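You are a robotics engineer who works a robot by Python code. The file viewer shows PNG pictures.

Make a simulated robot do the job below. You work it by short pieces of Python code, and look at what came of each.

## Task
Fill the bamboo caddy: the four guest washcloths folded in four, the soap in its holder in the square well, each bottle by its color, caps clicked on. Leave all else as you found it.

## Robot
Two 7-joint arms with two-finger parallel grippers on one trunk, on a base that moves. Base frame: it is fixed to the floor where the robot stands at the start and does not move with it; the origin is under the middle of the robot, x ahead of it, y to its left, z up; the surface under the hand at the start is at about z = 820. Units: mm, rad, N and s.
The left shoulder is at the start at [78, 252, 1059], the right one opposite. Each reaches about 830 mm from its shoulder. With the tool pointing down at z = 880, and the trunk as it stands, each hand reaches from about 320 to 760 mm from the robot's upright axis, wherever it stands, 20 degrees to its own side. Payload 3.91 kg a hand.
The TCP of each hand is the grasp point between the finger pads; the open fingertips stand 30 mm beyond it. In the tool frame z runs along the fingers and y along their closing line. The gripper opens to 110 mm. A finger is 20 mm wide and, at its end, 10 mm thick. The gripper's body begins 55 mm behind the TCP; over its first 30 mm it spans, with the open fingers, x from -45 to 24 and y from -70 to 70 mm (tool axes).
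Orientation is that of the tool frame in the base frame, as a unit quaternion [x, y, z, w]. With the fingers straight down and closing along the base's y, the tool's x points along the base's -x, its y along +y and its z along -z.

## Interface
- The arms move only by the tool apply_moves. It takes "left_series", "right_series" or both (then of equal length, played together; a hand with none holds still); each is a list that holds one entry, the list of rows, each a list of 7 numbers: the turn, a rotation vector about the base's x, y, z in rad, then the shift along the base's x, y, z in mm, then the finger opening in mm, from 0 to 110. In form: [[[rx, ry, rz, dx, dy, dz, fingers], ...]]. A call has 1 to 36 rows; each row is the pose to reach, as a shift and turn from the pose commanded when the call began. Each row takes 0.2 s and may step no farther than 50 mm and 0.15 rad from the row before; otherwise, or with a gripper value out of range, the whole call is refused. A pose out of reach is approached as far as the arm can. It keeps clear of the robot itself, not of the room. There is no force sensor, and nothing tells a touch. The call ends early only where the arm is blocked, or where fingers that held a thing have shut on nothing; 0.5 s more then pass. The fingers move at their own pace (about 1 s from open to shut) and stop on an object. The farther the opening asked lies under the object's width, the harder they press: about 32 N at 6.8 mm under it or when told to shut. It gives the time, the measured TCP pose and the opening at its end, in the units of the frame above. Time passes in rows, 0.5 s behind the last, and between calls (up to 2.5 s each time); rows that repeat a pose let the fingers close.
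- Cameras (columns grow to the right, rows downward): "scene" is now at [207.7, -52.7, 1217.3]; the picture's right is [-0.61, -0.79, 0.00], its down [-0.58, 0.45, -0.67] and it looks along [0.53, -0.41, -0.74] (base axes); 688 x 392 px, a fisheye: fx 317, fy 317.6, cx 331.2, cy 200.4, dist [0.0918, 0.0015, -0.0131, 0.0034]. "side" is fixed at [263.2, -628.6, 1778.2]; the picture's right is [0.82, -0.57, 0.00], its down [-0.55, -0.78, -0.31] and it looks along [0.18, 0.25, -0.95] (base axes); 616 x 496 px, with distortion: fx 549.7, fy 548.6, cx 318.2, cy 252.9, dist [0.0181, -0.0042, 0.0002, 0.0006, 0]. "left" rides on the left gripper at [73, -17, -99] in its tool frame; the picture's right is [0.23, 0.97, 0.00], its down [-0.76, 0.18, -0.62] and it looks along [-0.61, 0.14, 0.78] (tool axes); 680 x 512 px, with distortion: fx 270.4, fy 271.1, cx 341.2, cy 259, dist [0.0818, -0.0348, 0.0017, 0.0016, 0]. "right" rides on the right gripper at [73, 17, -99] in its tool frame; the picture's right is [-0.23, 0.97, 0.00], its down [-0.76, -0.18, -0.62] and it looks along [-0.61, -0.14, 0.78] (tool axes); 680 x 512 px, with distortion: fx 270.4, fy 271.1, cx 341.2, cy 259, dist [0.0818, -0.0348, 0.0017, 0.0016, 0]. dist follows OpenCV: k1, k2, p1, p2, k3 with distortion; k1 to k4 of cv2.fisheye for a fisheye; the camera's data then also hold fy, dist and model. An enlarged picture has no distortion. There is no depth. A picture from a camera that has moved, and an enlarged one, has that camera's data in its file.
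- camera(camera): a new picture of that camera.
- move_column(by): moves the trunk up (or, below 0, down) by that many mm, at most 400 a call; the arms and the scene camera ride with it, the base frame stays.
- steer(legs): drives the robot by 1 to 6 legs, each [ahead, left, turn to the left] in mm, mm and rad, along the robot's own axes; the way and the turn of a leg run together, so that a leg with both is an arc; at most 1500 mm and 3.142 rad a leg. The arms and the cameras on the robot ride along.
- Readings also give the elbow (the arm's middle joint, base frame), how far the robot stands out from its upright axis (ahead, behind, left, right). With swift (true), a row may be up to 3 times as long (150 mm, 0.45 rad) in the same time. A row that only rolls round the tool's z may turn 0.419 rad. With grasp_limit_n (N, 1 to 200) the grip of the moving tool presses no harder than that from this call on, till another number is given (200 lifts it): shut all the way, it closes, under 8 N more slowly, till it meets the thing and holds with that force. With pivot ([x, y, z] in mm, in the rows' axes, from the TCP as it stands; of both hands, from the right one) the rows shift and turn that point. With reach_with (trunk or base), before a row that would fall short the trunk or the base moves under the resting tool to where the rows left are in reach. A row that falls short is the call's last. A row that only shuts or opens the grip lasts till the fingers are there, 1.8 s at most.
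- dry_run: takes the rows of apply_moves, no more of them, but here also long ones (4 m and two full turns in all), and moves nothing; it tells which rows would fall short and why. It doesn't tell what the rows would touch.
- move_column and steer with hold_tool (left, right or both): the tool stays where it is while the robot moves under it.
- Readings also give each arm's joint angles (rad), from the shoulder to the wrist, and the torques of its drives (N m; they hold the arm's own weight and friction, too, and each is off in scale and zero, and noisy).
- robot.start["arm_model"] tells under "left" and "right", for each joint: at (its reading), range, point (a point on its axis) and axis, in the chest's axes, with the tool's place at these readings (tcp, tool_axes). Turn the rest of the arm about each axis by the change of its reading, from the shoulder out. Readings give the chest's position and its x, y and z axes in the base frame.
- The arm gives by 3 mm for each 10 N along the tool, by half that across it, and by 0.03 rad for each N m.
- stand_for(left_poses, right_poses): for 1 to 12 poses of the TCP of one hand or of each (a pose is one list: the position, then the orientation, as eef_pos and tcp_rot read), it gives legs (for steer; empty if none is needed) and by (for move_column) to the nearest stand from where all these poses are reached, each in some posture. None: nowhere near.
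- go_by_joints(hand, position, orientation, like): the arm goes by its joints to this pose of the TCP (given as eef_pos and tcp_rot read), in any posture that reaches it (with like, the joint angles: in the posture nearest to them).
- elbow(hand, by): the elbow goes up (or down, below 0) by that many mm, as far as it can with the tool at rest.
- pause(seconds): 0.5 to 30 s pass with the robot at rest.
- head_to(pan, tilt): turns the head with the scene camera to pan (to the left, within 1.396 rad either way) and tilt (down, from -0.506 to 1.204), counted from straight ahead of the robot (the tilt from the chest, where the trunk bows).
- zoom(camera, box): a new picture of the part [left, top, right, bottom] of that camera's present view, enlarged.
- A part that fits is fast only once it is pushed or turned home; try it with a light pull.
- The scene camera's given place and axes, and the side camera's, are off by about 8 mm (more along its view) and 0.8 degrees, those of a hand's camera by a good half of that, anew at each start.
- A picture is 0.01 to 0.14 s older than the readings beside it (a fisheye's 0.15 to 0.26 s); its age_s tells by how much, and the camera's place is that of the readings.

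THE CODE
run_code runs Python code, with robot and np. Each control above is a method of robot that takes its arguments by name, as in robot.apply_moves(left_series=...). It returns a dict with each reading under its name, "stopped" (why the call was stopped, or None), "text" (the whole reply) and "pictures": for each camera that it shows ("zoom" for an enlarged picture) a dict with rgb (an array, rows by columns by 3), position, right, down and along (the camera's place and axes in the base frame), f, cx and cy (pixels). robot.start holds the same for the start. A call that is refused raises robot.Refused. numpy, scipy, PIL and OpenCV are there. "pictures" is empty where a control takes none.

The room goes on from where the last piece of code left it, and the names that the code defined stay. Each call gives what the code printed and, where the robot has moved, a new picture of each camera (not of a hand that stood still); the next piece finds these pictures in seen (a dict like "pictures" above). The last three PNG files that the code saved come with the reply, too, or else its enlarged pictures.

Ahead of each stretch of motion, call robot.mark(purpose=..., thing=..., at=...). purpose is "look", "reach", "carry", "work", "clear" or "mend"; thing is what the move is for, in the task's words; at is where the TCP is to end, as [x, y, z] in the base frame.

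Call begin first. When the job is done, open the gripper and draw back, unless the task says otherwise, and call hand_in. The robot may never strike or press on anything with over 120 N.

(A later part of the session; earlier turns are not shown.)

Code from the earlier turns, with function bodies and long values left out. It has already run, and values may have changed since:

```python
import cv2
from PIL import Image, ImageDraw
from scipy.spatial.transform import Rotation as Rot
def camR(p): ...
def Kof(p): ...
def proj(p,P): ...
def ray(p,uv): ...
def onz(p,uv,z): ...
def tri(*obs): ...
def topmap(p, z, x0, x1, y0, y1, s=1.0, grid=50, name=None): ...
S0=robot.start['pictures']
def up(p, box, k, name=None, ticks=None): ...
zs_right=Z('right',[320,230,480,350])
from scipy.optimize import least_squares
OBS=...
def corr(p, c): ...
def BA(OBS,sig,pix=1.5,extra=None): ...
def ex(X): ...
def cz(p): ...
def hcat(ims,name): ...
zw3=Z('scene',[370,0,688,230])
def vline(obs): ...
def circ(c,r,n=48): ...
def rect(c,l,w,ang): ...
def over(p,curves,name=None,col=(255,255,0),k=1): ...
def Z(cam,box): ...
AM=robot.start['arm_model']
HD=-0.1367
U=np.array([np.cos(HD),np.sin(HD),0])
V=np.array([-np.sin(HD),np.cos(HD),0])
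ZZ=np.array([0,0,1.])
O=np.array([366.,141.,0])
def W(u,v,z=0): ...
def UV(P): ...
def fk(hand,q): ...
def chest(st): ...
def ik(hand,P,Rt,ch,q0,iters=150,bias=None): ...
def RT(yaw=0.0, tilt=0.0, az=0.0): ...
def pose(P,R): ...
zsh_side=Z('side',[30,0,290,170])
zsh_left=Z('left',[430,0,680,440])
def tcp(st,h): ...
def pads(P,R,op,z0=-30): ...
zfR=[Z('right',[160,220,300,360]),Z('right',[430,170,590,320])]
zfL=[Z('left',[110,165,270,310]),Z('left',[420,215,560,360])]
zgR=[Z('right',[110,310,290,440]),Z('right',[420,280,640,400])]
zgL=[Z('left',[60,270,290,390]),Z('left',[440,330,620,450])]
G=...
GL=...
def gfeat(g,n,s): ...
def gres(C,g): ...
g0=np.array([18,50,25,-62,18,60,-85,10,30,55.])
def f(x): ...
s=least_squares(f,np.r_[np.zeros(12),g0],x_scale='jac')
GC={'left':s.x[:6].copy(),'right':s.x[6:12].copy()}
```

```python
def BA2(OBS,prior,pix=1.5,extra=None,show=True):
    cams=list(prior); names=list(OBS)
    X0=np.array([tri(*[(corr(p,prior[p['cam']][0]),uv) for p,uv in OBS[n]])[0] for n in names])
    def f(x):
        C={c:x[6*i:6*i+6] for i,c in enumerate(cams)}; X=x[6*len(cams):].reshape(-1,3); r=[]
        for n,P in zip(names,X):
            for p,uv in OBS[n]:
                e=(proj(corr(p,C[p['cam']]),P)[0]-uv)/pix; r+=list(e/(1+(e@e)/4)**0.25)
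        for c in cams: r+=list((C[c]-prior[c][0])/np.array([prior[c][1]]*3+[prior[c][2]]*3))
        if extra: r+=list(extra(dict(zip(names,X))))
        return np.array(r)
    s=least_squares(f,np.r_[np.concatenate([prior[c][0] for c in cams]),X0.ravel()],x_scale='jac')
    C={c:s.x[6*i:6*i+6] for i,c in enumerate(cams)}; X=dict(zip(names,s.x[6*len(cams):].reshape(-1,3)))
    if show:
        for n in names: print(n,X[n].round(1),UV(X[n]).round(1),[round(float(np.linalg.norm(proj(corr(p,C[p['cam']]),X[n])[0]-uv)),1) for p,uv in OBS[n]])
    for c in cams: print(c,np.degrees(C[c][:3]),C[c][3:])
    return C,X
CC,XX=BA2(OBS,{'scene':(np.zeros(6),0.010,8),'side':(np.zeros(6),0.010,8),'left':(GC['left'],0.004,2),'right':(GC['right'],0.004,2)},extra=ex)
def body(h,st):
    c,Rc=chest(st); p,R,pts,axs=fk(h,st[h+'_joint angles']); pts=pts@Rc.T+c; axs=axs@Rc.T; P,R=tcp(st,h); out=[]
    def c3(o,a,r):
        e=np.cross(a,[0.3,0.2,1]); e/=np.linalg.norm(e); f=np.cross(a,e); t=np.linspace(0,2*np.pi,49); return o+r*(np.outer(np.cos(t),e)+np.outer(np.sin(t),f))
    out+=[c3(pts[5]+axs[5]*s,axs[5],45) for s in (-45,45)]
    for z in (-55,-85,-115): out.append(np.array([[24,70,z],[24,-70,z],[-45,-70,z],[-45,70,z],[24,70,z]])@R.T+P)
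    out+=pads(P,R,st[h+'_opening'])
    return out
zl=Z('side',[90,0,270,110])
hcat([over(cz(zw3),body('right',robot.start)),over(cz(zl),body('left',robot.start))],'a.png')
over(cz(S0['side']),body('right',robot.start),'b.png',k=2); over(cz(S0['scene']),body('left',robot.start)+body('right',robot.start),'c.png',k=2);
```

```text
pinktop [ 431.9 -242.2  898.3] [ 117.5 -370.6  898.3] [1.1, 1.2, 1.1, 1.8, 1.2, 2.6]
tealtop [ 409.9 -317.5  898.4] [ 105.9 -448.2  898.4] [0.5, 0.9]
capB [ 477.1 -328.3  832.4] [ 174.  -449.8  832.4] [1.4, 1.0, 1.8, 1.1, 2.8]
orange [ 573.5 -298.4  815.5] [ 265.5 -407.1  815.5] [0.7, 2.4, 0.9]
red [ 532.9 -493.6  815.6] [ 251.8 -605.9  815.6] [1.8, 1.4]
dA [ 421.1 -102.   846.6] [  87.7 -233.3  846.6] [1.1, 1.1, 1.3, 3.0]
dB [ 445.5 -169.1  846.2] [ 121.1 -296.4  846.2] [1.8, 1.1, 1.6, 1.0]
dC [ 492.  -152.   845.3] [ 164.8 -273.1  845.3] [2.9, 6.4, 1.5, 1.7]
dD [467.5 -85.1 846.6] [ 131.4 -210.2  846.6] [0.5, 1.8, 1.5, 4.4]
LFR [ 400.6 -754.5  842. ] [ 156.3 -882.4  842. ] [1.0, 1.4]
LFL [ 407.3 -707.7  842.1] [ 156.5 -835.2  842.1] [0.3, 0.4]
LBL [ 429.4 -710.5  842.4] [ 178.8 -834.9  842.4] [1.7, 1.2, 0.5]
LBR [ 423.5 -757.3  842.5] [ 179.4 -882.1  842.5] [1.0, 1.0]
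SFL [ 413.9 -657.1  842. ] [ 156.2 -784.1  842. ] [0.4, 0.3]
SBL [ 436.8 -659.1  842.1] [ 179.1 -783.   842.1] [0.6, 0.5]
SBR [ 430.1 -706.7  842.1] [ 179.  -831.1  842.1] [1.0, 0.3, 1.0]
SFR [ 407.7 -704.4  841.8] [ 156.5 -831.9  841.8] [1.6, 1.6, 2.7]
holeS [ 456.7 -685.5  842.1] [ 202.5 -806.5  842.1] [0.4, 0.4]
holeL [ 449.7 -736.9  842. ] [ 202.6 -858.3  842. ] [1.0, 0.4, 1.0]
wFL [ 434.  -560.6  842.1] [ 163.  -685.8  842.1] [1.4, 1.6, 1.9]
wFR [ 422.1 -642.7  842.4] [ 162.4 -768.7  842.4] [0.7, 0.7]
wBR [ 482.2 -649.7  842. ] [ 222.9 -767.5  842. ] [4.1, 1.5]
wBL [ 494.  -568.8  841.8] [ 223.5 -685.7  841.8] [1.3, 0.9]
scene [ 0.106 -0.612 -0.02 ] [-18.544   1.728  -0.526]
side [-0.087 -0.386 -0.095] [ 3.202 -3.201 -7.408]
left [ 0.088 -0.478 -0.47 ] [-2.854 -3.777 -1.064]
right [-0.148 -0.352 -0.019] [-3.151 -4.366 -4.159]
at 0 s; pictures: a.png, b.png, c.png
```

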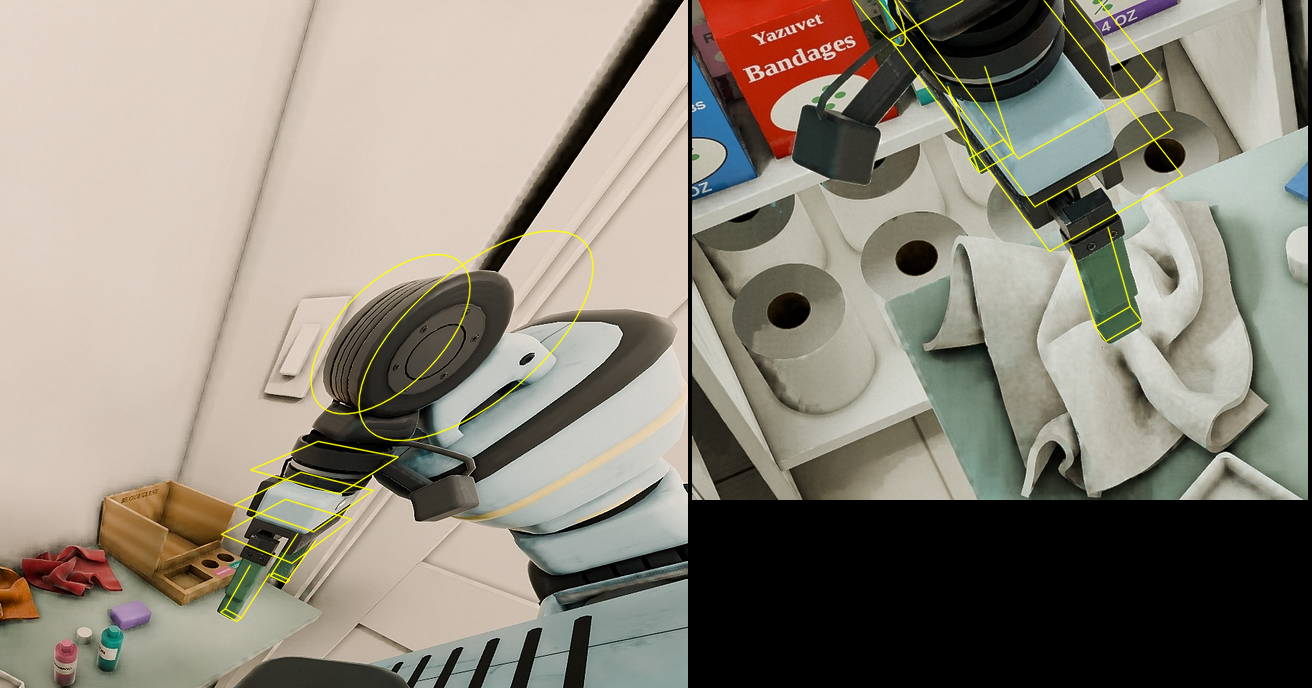

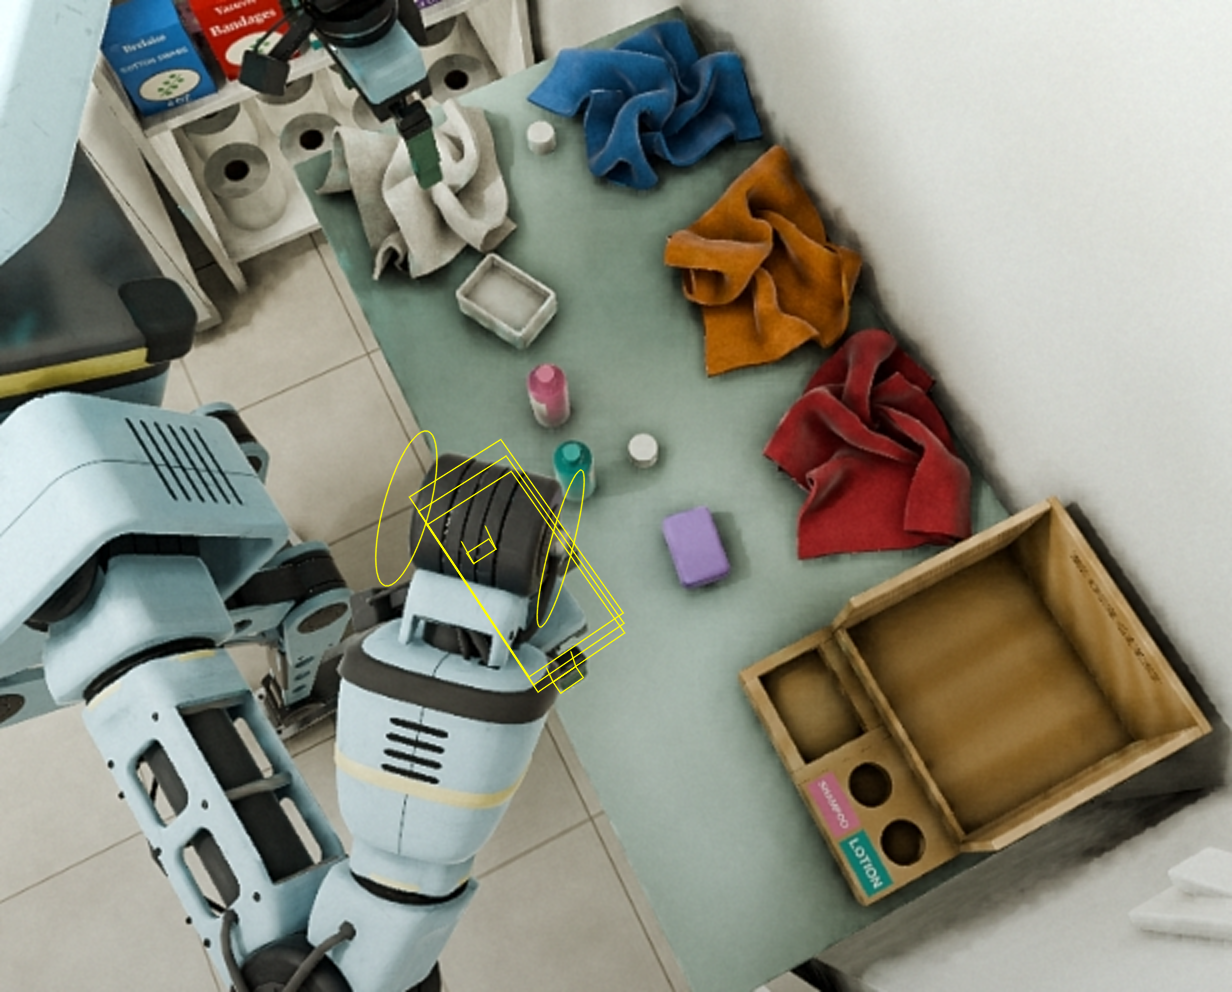

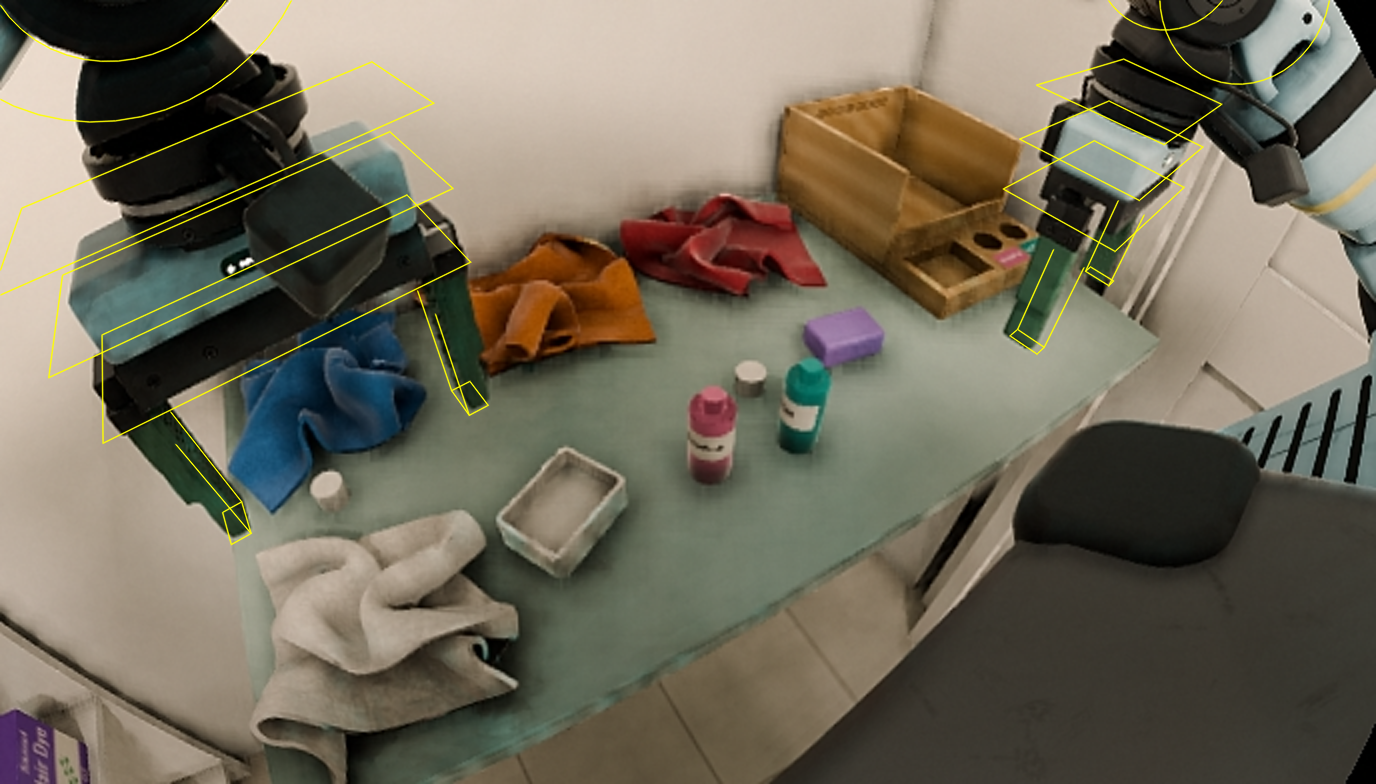

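```python
from scipy.spatial.transform import Slerp
ST=dict(robot.start); HANDS=('left','right')
CMD={h:tcp(ST,h) for h in HANDS}; OP={h:110. for h in HANDS}
def K(P=None,R=None,op=None,v=200,b=30,w=0.65,hold=0): return dict(P=P,R=R,op=op,v=v,b=b,w=w,hold=hold)
def plan(left=None,right=None,acc=450.):
    ks={h:k for h,k in (('left',left),('right',right)) if k}; N=max(len(k) for k in ks.values()); M=120; T={}
    for h,k in ks.items():
        k=list(k)+[K(v=1e3,w=9,b=1e3)]*(N-len(k)); ks[h]=k
        P=[CMD[h][0]];R=[CMD[h][1]];o=[OP[h]]
        for a in k:
            P.append(P[-1] if a['P'] is None else np.array(a['P'],float)); R.append(R[-1] if a['R'] is None else a['R']); o.append(o[-1] if a['op'] is None else a['op'])
        rv=[Rot.from_matrix(r@R[0].T).as_rotvec() for r in R]
        T[h]=np.c_[np.array(rv),np.array(P)-P[0],o]
    L=np.max([np.maximum(np.linalg.norm(np.diff(T[h][:,3:6],axis=0),axis=1),150*np.linalg.norm(np.diff(T[h][:,:3],axis=0),axis=1)) for h in ks],axis=0)+1e-6
    b=[min(ks[h][i]['b'] for h in ks) for i in range(N)]; hold=[max(ks[h][i]['hold'] for h in ks) for i in range(N)]
    out={h:[] for h in ks}
    cuts=[0]+[i+1 for i in range(N-1) if b[i]==0 or hold[i]]+[N]
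    for c0,c1 in zip(cuts[:-1],cuts[1:]):
        s=np.linspace(c0,c1,(c1-c0)*M+1); D={}
        for h in ks:
            X=np.stack([np.interp(s,np.arange(N+1),T[h][:,j]) for j in range(7)],1)
            for i in range(c0+1,c1):
                fa=min(.5,b[i-1]/L[i-1]); fb=min(.5,b[i-1]/L[i]); A=T[h][i]+(T[h][i-1]-T[h][i])*fa; B=T[h][i]+(T[h][i+1]-T[h][i])*fb
                m=(s>=i-fa)&(s<=i+fb); t=np.where(s[m]<i,(s[m]-i+fa)/fa/2,.5+(s[m]-i)/fb/2)[:,None]
                X[m]=(1-t)**2*A+2*t*(1-t)*T[h][i]+t*t*B
            D[h]=X
        seg=np.minimum(((s[1:]+s[:-1])/2).astype(int),N-1)
        dp={h:np.linalg.norm(np.diff(D[h][:,3:6],axis=0),axis=1) for h in ks}; dr={h:np.linalg.norm(np.diff(D[h][:,:3],axis=0),axis=1) for h in ks}
        ds=np.max([np.maximum(dp[h],300*dr[h]) for h in ks],axis=0)+1e-9
        dt=np.max([np.maximum(dp[h]/np.array([min(240,ks[h][i]['v']) for i in seg]),dr[h]/np.array([min(.72,ks[h][i]['w']) for i in seg])) for h in ks],axis=0)+1e-12
        vv=ds/dt; vv[0]=min(vv[0],25); vv[-1]=min(vv[-1],25)
        for i in range(1,len(vv)): vv[i]=min(vv[i],np.sqrt(vv[i-1]**2+2*acc*ds[i]))
        for i in range(len(vv)-2,-1,-1): vv[i]=min(vv[i],np.sqrt(vv[i+1]**2+2*acc*ds[i]))
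        t=np.r_[0,np.cumsum(ds/vv)]; n=max(1,int(np.ceil(t[-1]/0.2-1e-6))); tt=np.linspace(0,t[-1],n+1)[1:]
        for h in ks:
            X=np.stack([np.interp(tt,t,D[h][:,j]) for j in range(7)],1); X[-1]=T[h][c1]
            out[h]+=list(X)+[X[-1]]*hold[c1-1]
    return {h:[(CMD[h][0]+r[3:6],Rot.from_rotvec(r[:3]).as_matrix()@CMD[h][1],float(np.clip(r[6],0,110))) for r in out[h]] for h in ks}
def torows(h,tr): return [[*map(float,Rot.from_matrix(R@CMD[h][1].T).as_rotvec()),*map(float,P-CMD[h][0]),o] for P,R,o in tr]
def rep(hs=HANDS):
    for h in hs:
        P,R=tcp(ST,h); print(h,'uvz',UV(P).round(1),'err',(UV(P)-UV(CMD[h][0])).round(1),'rot',Rot.from_matrix(R@CMD[h][1].T).as_rotvec().round(3),'op',ST[h+'_opening'],'elb',UV(ST[h+'_elbow']).round(0),'q',np.round(ST[h+'_joint angles'],2),'tq',np.round(ST[h+'_joint torques'],1))
    print('t',ST['time'],'stopped',ST['stopped'],'chest',ST.get('chest position'))
def upd(r):
    for k,v in r.items():
        if k!='pictures': ST[k]=v
def sync(hs=HANDS):
    for h in hs: CMD[h]=tcp(ST,h)
LOG=[]
def run(pl,**kw):
    n=len(next(iter(pl.values()))); nc=int(np.ceil(n/36)); step=int(np.ceil(n/nc))
    for i in range(0,n,step):
        r=robot.apply_moves(**{h+'_series':[torows(h,pl[h][i:i+step])] for h in pl},**kw); upd(r); LOG.append(r['text'])
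        for h in pl: P,R,o=pl[h][i:i+step][-1]; CMD[h]=(P,R); OP[h]=o
        if r['stopped']:
            print('STOPPED',r['text']); sync(pl.keys()); break
    print(n,'rows'); rep(pl.keys()); return r
def sim(pl,q0=None):
    for h in pl:
        q=ST[h+'_joint angles'] if q0 is None else q0[h]; E=[];Q=[];err=[]
        for P,R,o in pl[h]:
            q,e,pts=ik(h,P,R,chest(ST),q); E.append(UV(pts[3])); Q.append(q); err.append(e)
        E=np.array(E);Q=np.array(Q); rg=np.array(AM[h]['range'])
        print(h,len(E),'rows; elbow min',E.min(0).round(),'max',E.max(0).round(),'end',E[-1].round(),'q',q.round(2),'margin',np.minimum(Q-rg[:,0],rg[:,1]-Q).min(0).round(2),'err',round(max(err),3))
def dry(pl):
    n=len(next(iter(pl.values()))); idx=np.unique(np.linspace(0,n-1,min(n,36)).round().astype(int))
    print(robot.dry_run(**{h+'_series':[torows(h,[pl[h][i] for i in idx])] for h in pl})['text'])
def mark(purpose,thing,at): robot.mark(purpose=purpose,thing=thing,at=[float(round(a,1)) for a in at])
def go(left=None,right=None,acc=450.,**kw): return run(plan(left,right,acc),**kw)
def rel2pre(Pw,Rw,stand):
    # pose before the base move that becomes (Pw,Rw) after it
    Rz=Rot.from_rotvec([0,0,-stand[2]]).as_matrix(); return Rz@(Pw-np.array([stand[0],stand[1],0])),Rz@Rw
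stand=[*W(-330,-290)[:2],HD]; print(stand)
SOAPYAW=-0.25-HD
pR=rel2pre(W(160,-555,985),RT(SOAPYAW),stand); pL=rel2pre(W(200,-60,1000),RT(0),stand); print(pR[0],pL[0])
pl=plan(left=[K(*pL,op=60)],right=[K(*pR,op=90)]); sim(pl); dry(pl)
```

```text
[np.float64(-0.44110957126559924), np.float64(-101.32398398874955), -0.1367]
[ 490. -265.  985.] [ 530.  230. 1000.]
left 10 rows; elbow min [ -77.  145. 1126.] max [   4.  309. 1174.] end [ -77.  309. 1126.] q [ 2.39  0.75 -1.53  1.68  1.78 -1.76  0.95] margin [0.48 0.59 1.04 0.76 0.93 0.25 1.48] err 0.0
right 10 rows; elbow min [-189. -760. 1061.] max [  16. -643. 1123.] end [  16. -643. 1123.] q [-0.72  2.22  1.55  1.87  1.8  -1.72  1.08] margin [0.44 0.34 0.89 0.21 0.93 0.01 1.92] err 0.0
every row is in reach
at 0 s; pictures: scene, side
```

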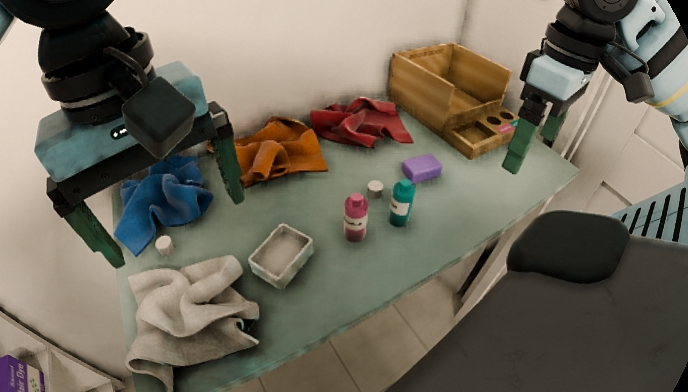

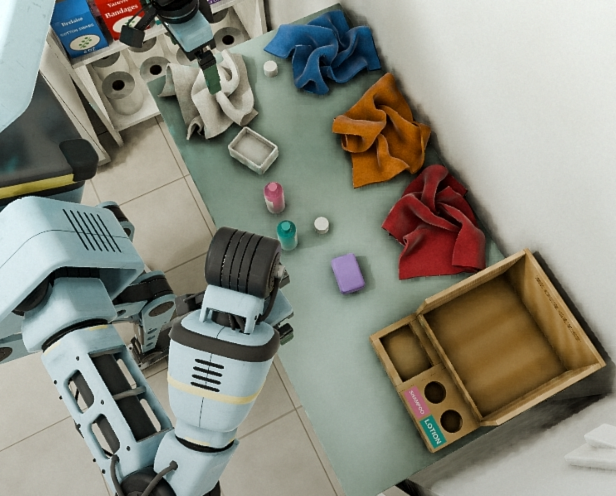

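```python
pL=rel2pre(W(200,-130,1000),RT(0),stand)
mark('reach','soap',W(160,-555,985))
r=go(left=[K(*pL,op=60)],right=[K(*pR,op=90)])
print(r['text'])
if UV(ST['right_elbow'])[1]>-715:
    r=robot.steer(legs=[[8,-103,HD-0.002]]); upd(r); sync(); print(r['text']); rep()
```

```text
9 rows
left uvz [159.   41.6 999.7] err [-0.9  0.4 -0.3] rot [ 0.002 -0.004 -0.004] op 59.1 elb [ -42.  269. 1132.] q [ 2.39  0.59 -1.52  1.65  1.79 -1.74  1.08] tq [17.3 -1.   7.7 -0.8 -0.   0.1  0. ]
right uvz [ 178.1 -385.1  984.8] err [-0.   0.2 -0.2] rot [-0.002  0.006  0.003] op 89.9 elb [  17. -641. 1125.] q [-0.7   2.23  1.54  1.87  1.81 -1.72  1.08] tq [16.   1.8  7.8 -0.9 -0.1  0.1 -0. ]
t 2.5 stopped None chest [60.6, -0.1, 1069.3]
time: 2.5
left_eef_pos: [529.2, 160.5, 999.7]
left_tcp_rot: [0.002, 1.0, 0.001, 0.002]
left_opening: 59.1
left_joint angles: [2.386, 0.592, -1.522, 1.649, 1.789, -1.738, 1.079]
left_joint torques: [17.27, -0.99, 7.74, -0.77, -0.01, 0.07, 0.02]
left_elbow: [361.1, 413.0, 1132.2]
right_eef_pos: [490.0, -264.8, 984.8]
right_tcp_rot: [0.055, 0.998, -0.001, -0.003]
right_opening: 89.9
right_joint angles: [-0.702, 2.227, 1.536, 1.866, 1.812, -1.716, 1.077]
right_joint torques: [16.01, 1.75, 7.75, -0.88, -0.06, 0.06, -0.02]
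right_elbow: [295.2, -496.8, 1125.1]
left joints allow a turn about the tool's z of: [4.014, -1.92]
right joints allow a turn about the tool's z of: [1.92, -4.014]
trunk travel left (down, up): [-321.0, 193.0]
robot x, y, heading: [-1.8, 1.6, 0.002]
stands out: [580.0, 310.0, 480.0, 560.0]
chest position: [60.6, -0.1, 1069.3]
chest axes: [[0.8436, 0.0, -0.537], [0.0, 1.0, 0.0], [0.537, 0.0, 0.8436]]
head pan, tilt: [-0.661, 0.834]
time: 4.1
left_eef_pos: [547.9, -14.2, 999.8]
left_tcp_rot: [0.069, 0.998, 0.001, 0.002]
left_opening: 59.1
left_joint angles: [2.386, 0.592, -1.522, 1.649, 1.789, -1.738, 1.079]
left_joint torques: [16.53, -0.83, 8.1, -0.59, 0.02, 0.18, -0.06]
left_elbow: [415.2, 258.0, 1132.0]
right_eef_pos: [450.6, -430.1, 985.1]
right_tcp_rot: [0.122, 0.993, 0.001, 0.0]
right_opening: 89.9
right_joint angles: [-0.702, 2.224, 1.538, 1.873, 1.808, -1.71, 1.077]
right_joint torques: [16.09, 2.52, 7.29, -1.6, -0.06, -0.11, 0.02]
right_elbow: [224.9, -636.0, 1125.0]
trunk travel left (down, up): [-321.0, 193.0]
robot x, y, heading: [0.6, -100.4, -0.133]
stands out: [580.0, 310.0, 480.0, 560.0]
chest position: [61.4, -109.8, 1069.2]
chest axes: [[0.8359, -0.1145, -0.5369], [0.1352, 0.9908, -0.0008], [0.532, -0.0719, 0.8437]]
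head pan, tilt: [-0.66, 0.834]
left uvz [ 201.4 -129.   999.8] err [0. 0. 0.] rot [0. 0. 0.] op 59.1 elb [  33.  123. 1132.] q [ 2.39  0.59 -1.52  1.65  1.79 -1.74  1.08] tq [16.5 -0.8  8.1 -0.6  0.   0.2 -0.1]
right uvz [ 161.6 -554.2  985.1] err [0. 0. 0.] rot [0. 0. 0.] op 89.9 elb [ -34. -789. 1125.] q [-0.7   2.22  1.54  1.87  1.81 -1.71  1.08] tq [16.1  2.5  7.3 -1.6 -0.1 -0.1  0. ]
t 4.1 stopped None chest [61.4, -109.8, 1069.2]
at 4 s; pictures: scene, right, left, side
```

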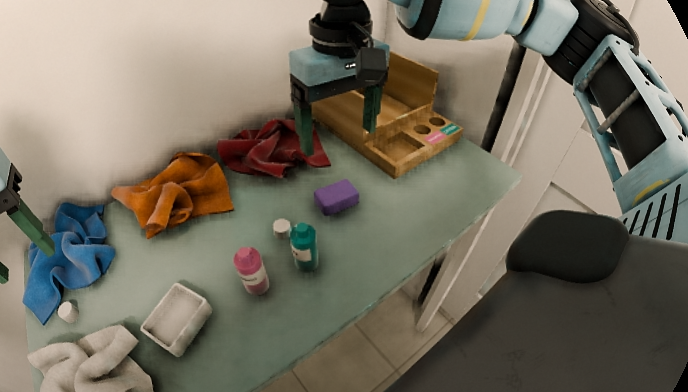

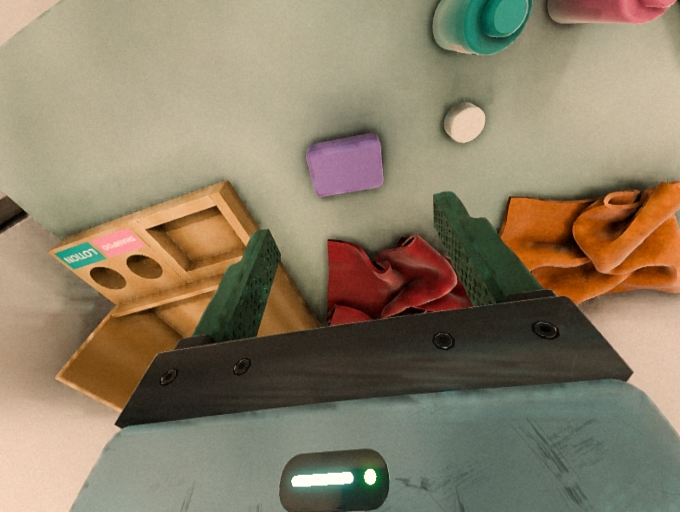

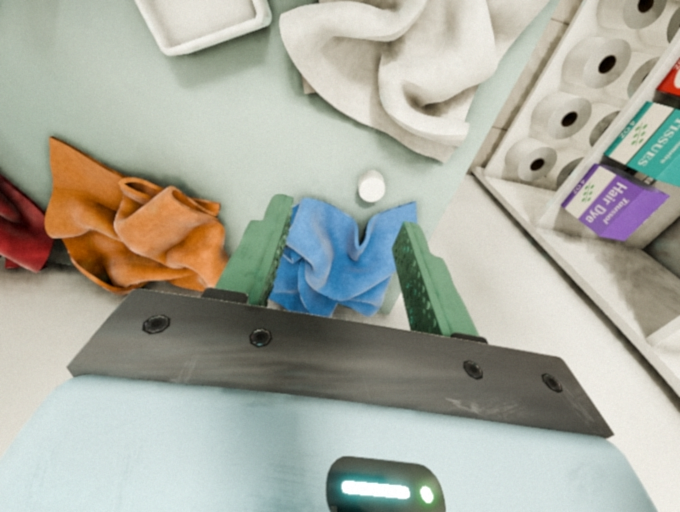

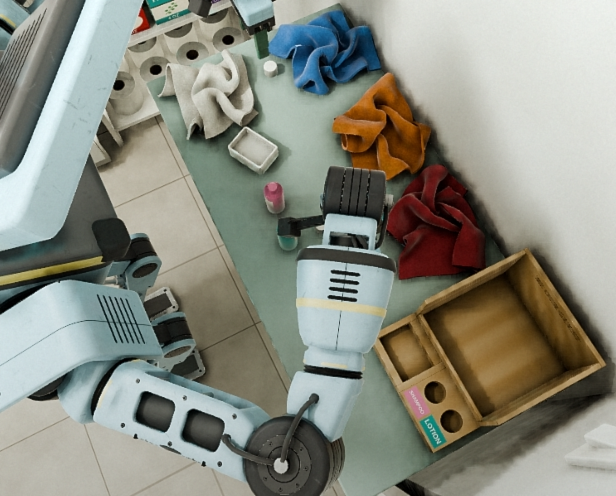

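```python
def cz(p):
    c=p['cam']; return corr(p,GC[c] if c in GC else CC[c])
def cam(c):
    p=robot.camera(camera=c)['pictures'][c]; p['cam']=c; return p
def ZP(c,P,half,base=None):
    # zoom on a world point; half = half-size in mm
    p=cz(base or cam(c)); P=np.array(P,float); q=proj(p,P)[0]; d=np.linalg.norm(P-p['position'])
    e=np.array([P+half*a for a in (U,-U,V,-V,ZZ*.6,-ZZ*.6)]); h=np.abs(proj(p,e)-q).max(0); H,Wd=p['rgb'].shape[:2]
    l,t,r,b=max(0,q[0]-h[0]),max(0,q[1]-h[1]),min(Wd,q[0]+h[0]),min(H,q[1]+h[1])
    return cz(Z(c,[l,t,r,b]))
def tm(p,z,u0,u1,v0,v1,s=2.,grid=20,name=None,marks=()):
    us=u1-np.arange(int((u1-u0)*s))/s; vs=v1-np.arange(int((v1-v0)*s))/s
    A,B=np.meshgrid(us,vs,indexing='ij'); P=O+A.reshape(-1,1)*U+B.reshape(-1,1)*V+z*ZZ
    uv=proj(p,P).astype(np.float32)
    im=cv2.remap(np.ascontiguousarray(p['rgb']),uv[:,0].reshape(A.shape),uv[:,1].reshape(A.shape),cv2.INTER_CUBIC)
    if grid:
        ov=im.copy(); gu=range(int(np.ceil(u0/grid))*grid,int(u1)+1,grid); gv=range(int(np.ceil(v0/grid))*grid,int(v1)+1,grid)
        for g in gu: r=int(round((u1-g)*s)); cv2.line(ov,(0,r),(im.shape[1],r),(255,255,0),1)
        for g in gv: c=int(round((v1-g)*s)); cv2.line(ov,(c,0),(c,im.shape[0]),(255,255,0),1)
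        im=cv2.addWeighted(ov,0.25,im,0.75,0)
        for g in gu:
            for col,th in (((255,255,255),2),((0,0,0),1)): cv2.putText(im,str(g),(2,int(round((u1-g)*s))+4),0,0.36,col,th,cv2.LINE_AA)
        for g in gv:
            for col,th in (((255,255,255),2),((0,0,0),1)): cv2.putText(im,str(g),(int(round((v1-g)*s))-16,10),0,0.36,col,th,cv2.LINE_AA)
    for m in marks:
        q=np.array([UV(a) for a in np.atleast_2d(m)]); xy=np.c_[(v1-q[:,1])*s,(u1-q[:,0])*s]
        if len(xy)==1: cv2.drawMarker(im,tuple(int(round(a)) for a in xy[0]),(255,0,0),cv2.MARKER_CROSS,10,1)
        else: cv2.polylines(im,[np.round(xy*16).astype(np.int32)],False,(0,255,255),1,cv2.LINE_AA,4)
    if name: Image.fromarray(im).save(name)
    return im
TZ=813.5
s1=ZP('right',W(174,-555,830),55); c1=ZP('right',W(174,-450,825),30); c2=ZP('left',W(243,-92,825),30); w1=ZP('right',W(195,-770,842),130)
def box(c,l,w,ang,z0,z1): return [rect([c[0],c[1],z0],l,w,ang),rect([c[0],c[1],z1],l,w,ang)]
soap=W(173,-555.5)
hcat([over(s1,box(soap,65,44,-0.25,TZ,TZ+23)),over(cz(zs_right),box(soap,65,44,-0.25,TZ,TZ+23))],'a.png')
capB=XX['capB']; cyl=lambda c,r,z0,z1:[circ([c[0],c[1],z0],r),circ([c[0],c[1],z1],r)]
hcat([over(c1,cyl(capB,13.2,TZ,832.5)),over(c2,cyl(W(243,-92),13.2,TZ,832.5))],'b.png')
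tm(w1,842,140,260,-900,-670,5,10,'c.png',marks=[XX[k] for k in ('wFL','wFR','wBR','wBL','holeS','holeL','LFR','SFL')]);
```

```text
at 4 s; pictures: a.png, b.png, c.png
```

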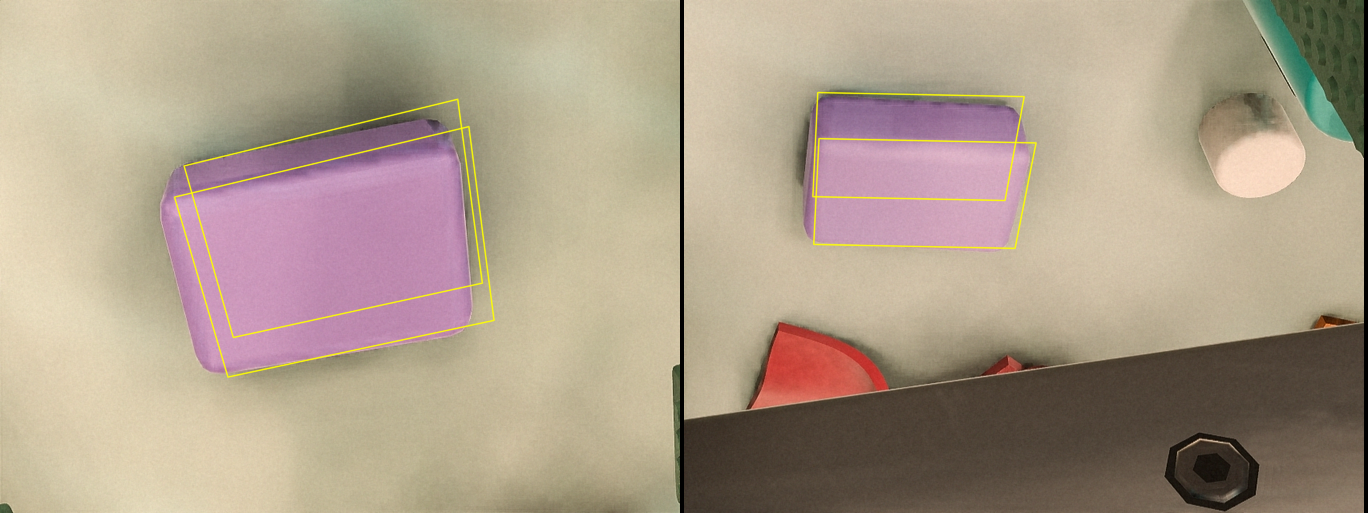

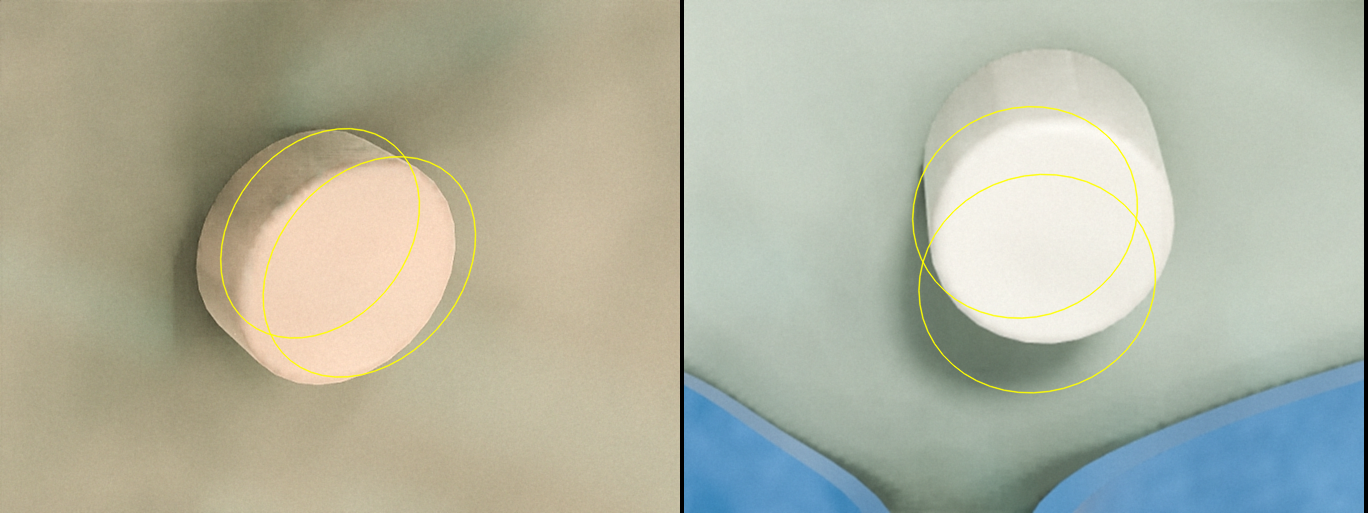

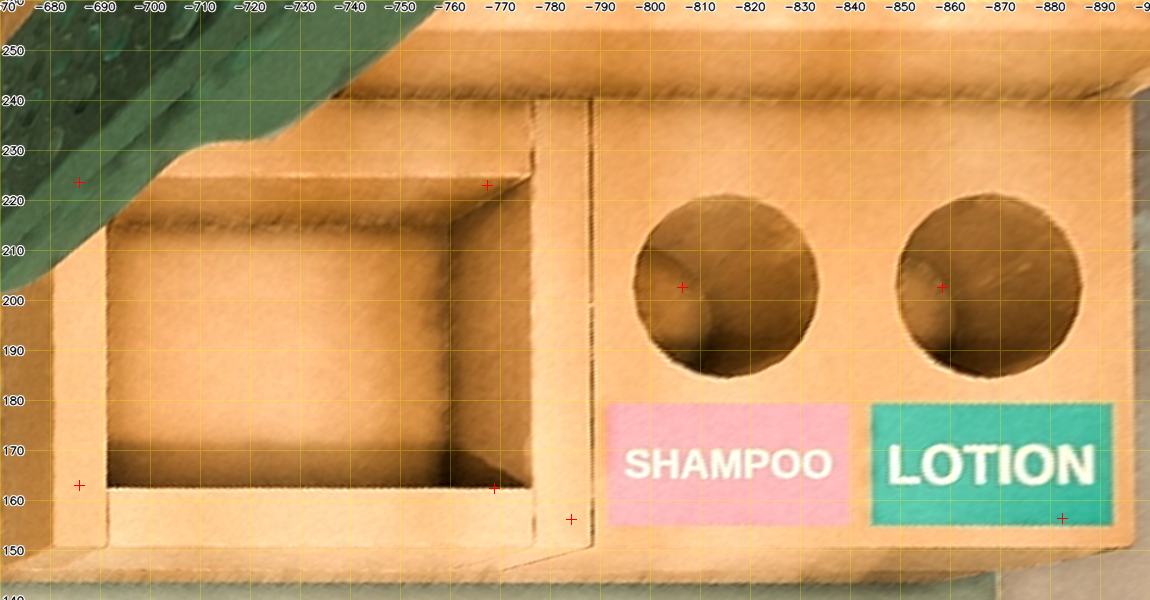

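```python
SOAPYAW=-0.225-HD
mark('reach','soap',W(174,-558,895))
r=go(left=[K(W(237,-89,905),RT(0),op=48)],right=[K(W(174,-558,895),RT(SOAPYAW),op=88)])
s2=ZP('right',W(174,-558,830),50); c3=ZP('left',W(237,-89,825),28); c4=ZP('right',W(174,-452,825),30)
soap=W(174,-558)
hcat([over(s1,box(soap,65,44,-0.225,TZ+2,TZ+25)),over(s2,box(soap,65,44,-0.225,TZ+2,TZ+25))],'a.png')
hcat([c2['rgb'],c3['rgb']],'b.png'); hcat([c1['rgb'],c4['rgb']],'c.png');
```

```text
5 rows
left uvz [237.4 -90.8 904.6] err [ 0.4 -1.8 -0.4] rot [-0.    -0.002 -0.003] op 48.9 elb [  32.  139. 1084.] q [ 2.23  0.65 -1.6   1.59  1.65 -1.6   0.93] tq [17.6 -0.2  8.   0.1  0.   0.   0. ]
right uvz [ 173.9 -559.8  894.3] err [-0.1 -1.8 -0.7] rot [ 0.004  0.002 -0.006] op 86.9 elb [ -29. -793. 1089.] q [-0.85  2.21  1.45  1.88  1.66 -1.55  1.04] tq [16.7  0.7  8.1 -0.3  0.  -0.  -0. ]
t 5.7 stopped None chest [61.3, -111.0, 1069.3]
at 6 s; pictures: scene, right, left, side, a.png, b.png, c.png
```

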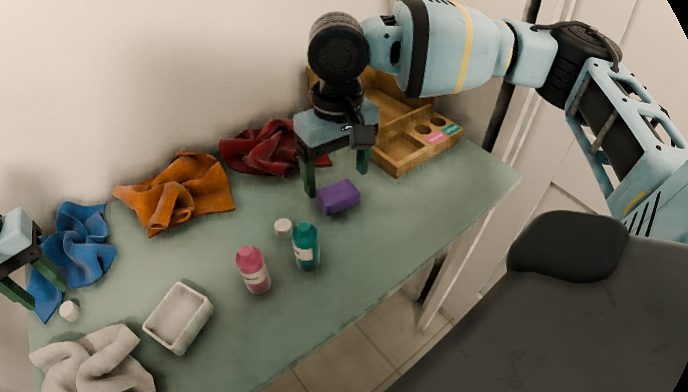

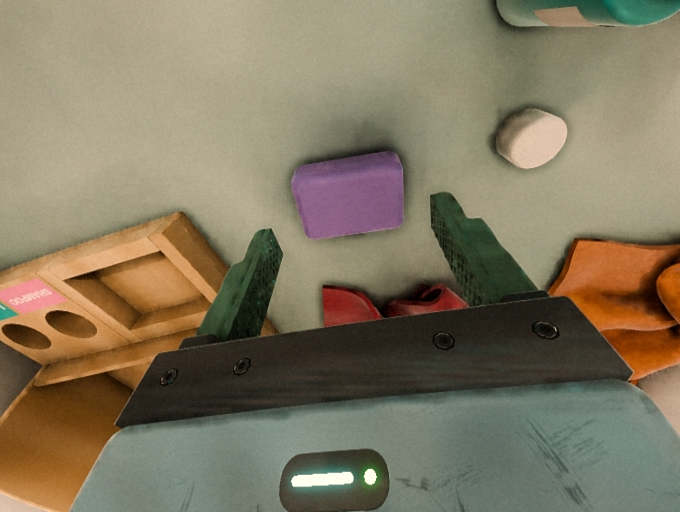

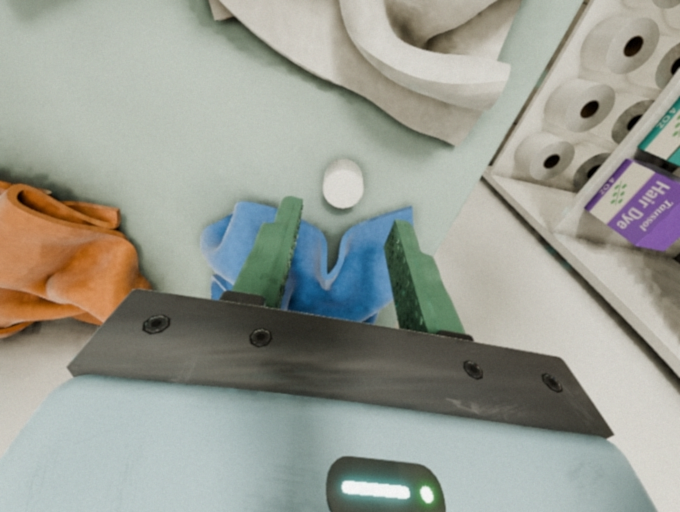

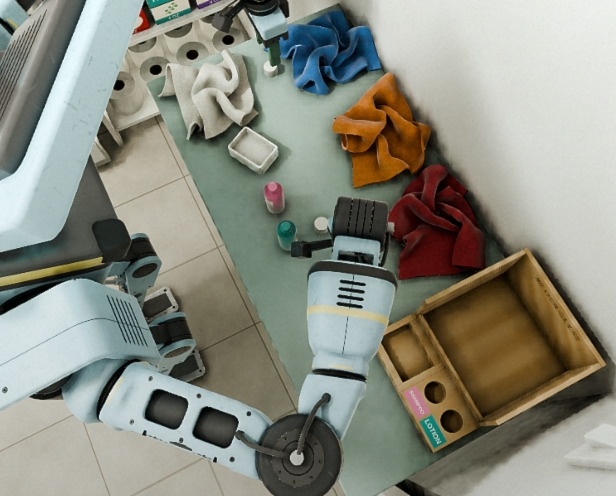

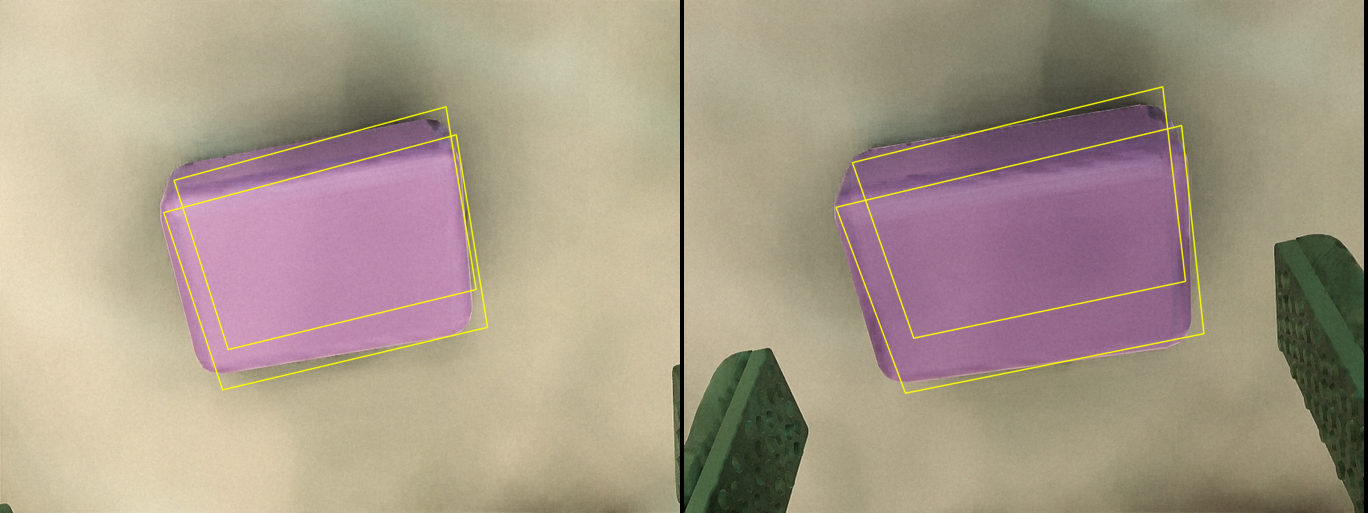

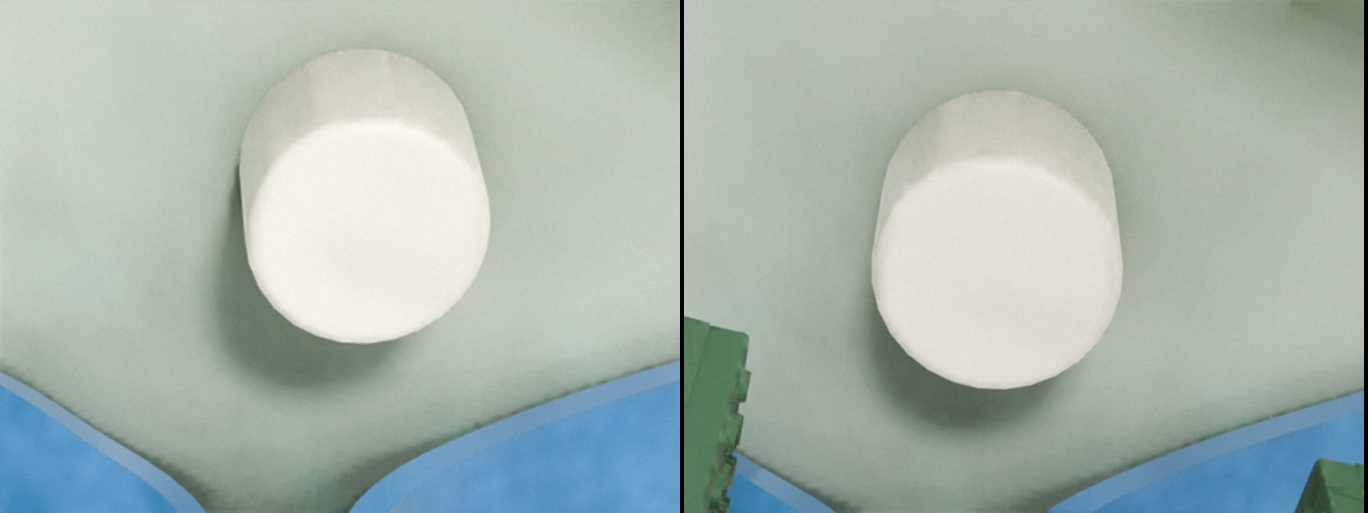

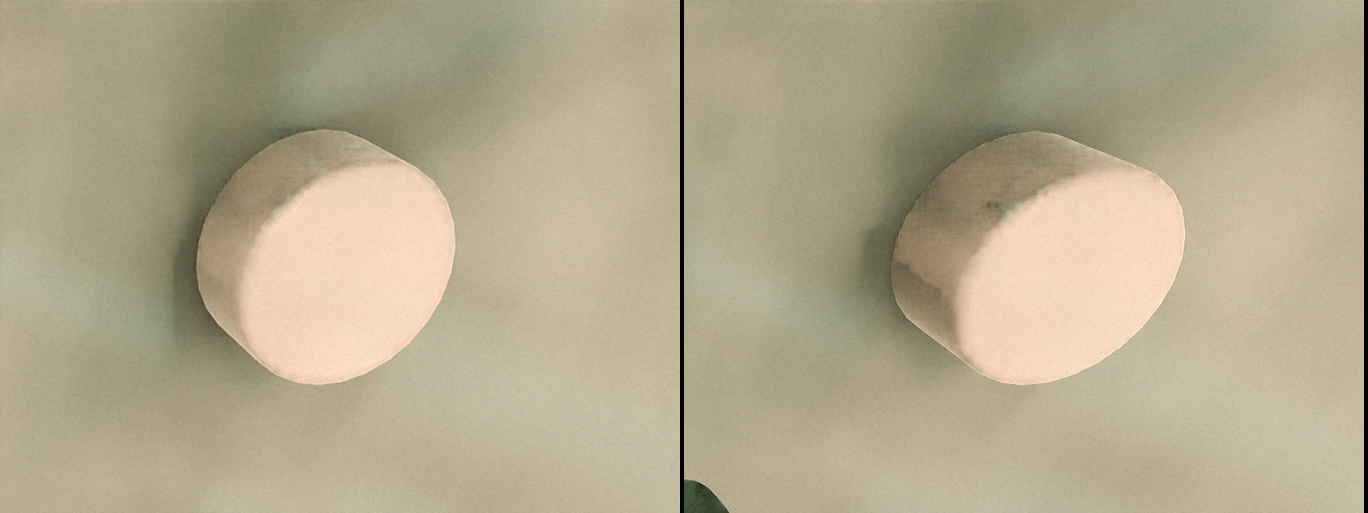

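```python
from scipy.spatial import ConvexHull
from scipy.ndimage import map_coordinates, gaussian_filter
sync()
def hull2(p,pts):
    uv=proj(p,pts); return uv[ConvexHull(uv).vertices]
def hsample(H,step=8):
    Hc=np.vstack([H,H[:1]]); d=np.linalg.norm(np.diff(Hc,axis=0),axis=1); s=np.r_[0,np.cumsum(d)]; t=np.arange(0,s[-1],step)
    P=np.c_[np.interp(t,s,Hc[:,0]),np.interp(t,s,Hc[:,1])]; i=np.minimum(np.searchsorted(s,t,side='right')-1,len(d)-1); T=np.diff(Hc,axis=0)[i]/d[i,None]
    return P,np.c_[T[:,1],-T[:,0]]
def hdist(H,Q):
    T=np.roll(H,-1,0)-H; L=np.linalg.norm(T,axis=1); m=L>1e-6; N=np.c_[T[m,1],-T[m,0]]/L[m,None]
    return ((Q[:,None,:]-H[m][None])*N[None]).sum(2).max(1)
def edges(p,H,rng,mask=None):
    if 'sm' not in p: p['sm']=gaussian_filter(p['rgb'].astype(float),(0.9,0.9,0))
    P,N=hsample(H); t=np.arange(-rng,rng+.01,.5); Q=P[:,None]+t[None,:,None]*N[:,None]
    I=np.stack([map_coordinates(p['sm'][...,c],[Q[...,1],Q[...,0]],order=1,mode='nearest') for c in range(3)],-1)
    g=np.linalg.norm(np.gradient(I,axis=1),axis=2)*(1-0.3*(t/rng)**2); j=g.argmax(1); E=Q[np.arange(len(P)),j]
    h,w=p['rgb'].shape[:2]; ok=(g.max(1)>1.0)&(E[:,0]>3)&(E[:,0]<w-4)&(E[:,1]>3)&(E[:,1]<h-4)
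    if mask is not None: ok&=mask(E)
    return E[ok]
def silfit(model,x0,sig,pics,rngs=(22,12,6,4),masks=None,name=None,center=None):
    x=np.array(x0,float); x0=x.copy() if center is None else np.array(center,float); sig=np.array(sig,float); masks=masks or [None]*len(pics)
    for rng in rngs:
        E=[[edges(p,hull2(p,m),rng,mk) for m in model(x)] for p,mk in zip(pics,masks)]
        def f(x):
            ms=model(x); return np.concatenate([hdist(hull2(p,m),e) for p,es in zip(pics,E) for m,e in zip(ms,es) if len(e)]+[(x-x0)/sig*2])
        s=least_squares(f,x,loss='cauchy',f_scale=max(1.,rng/5),x_scale=np.maximum(sig,1e-3),diff_step=None); x=s.x
    print('fit',x.round(3),'median px',np.median(np.abs(s.fun)).round(2))
    ims=[]
    for p,es in zip(pics,E):
        im=np.ascontiguousarray(p['rgb']).copy()
        for m,e in zip(model(x),es):
            cv2.polylines(im,[np.round(hull2(p,m)*16).astype(np.int32)],True,(255,255,0),1,cv2.LINE_AA,4)
            for a in e: cv2.circle(im,(int(round(a[0])),int(round(a[1]))),1,(255,0,0),-1)
        ims.append(im)
    if name: hcat(ims,name)
    return x
def rcyl(c,r,z0,z1,e0=0.5,e1=1.5):
    out=[]
    for a in np.linspace(0,np.pi/2,4):
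        out+=[circ([c[0],c[1],z1-e1+e1*np.sin(a)],r-e1+e1*np.cos(a))[:-1],circ([c[0],c[1],z0+e0-e0*np.sin(a)],r-e0+e0*np.cos(a))[:-1]]
    return np.vstack(out)
_sp=np.array([[np.cos(a)*np.cos(b),np.sin(a)*np.cos(b),np.sin(b)] for a in np.linspace(0,np.pi/2,5) for b in np.linspace(0,np.pi/2,4)])
def rbox(c,l,w,yaw,z0,z1,e,ez=None):
    ez=e if ez is None else ez
    P=np.vstack([(_sp*[e,e,ez]+[w/2-e,l/2-e,(z1-z0)/2-ez])*[a,b,d] for a in (1,-1) for b in (1,-1) for d in (1,-1)])
    return P@Rot.from_rotvec([0,0,HD+yaw]).as_matrix().T+[c[0],c[1],(z0+z1)/2]
xs=silfit(lambda x:[rbox(W(x[0],x[1]),x[4],x[5],x[3],x[2],x[2]+x[6],x[7])],[174,-559,816,-0.16,65,44,23,4],[5,5,5,.1,2,2,2,1],[s1,s2],name='a.png')
xa=silfit(lambda x:[rcyl(W(x[0],x[1]),x[3],x[2],x[2]+x[4])],[236.5,-90,815,13.3,19.5],[5,5,5,1,1],[c2,c3],name='b.png')
xb=silfit(lambda x:[rcyl(W(x[0],x[1]),x[3],x[2],x[2]+x[4])],[174,-452,815,13.3,19.5],[5,5,5,1,1],[c1,c4],name='c.png')
```

```text
fit [ 169.27  -558.635  824.095   -0.164   64.473   44.057   25.865    6.63 ] median px 0.43
fit [235.128 -92.999 817.49   13.276  19.812] median px 0.68
fit [ 171.262 -455.125  821.245   13.164   19.802] median px 0.87
at 6 s; pictures: a.png, b.png, c.png
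```

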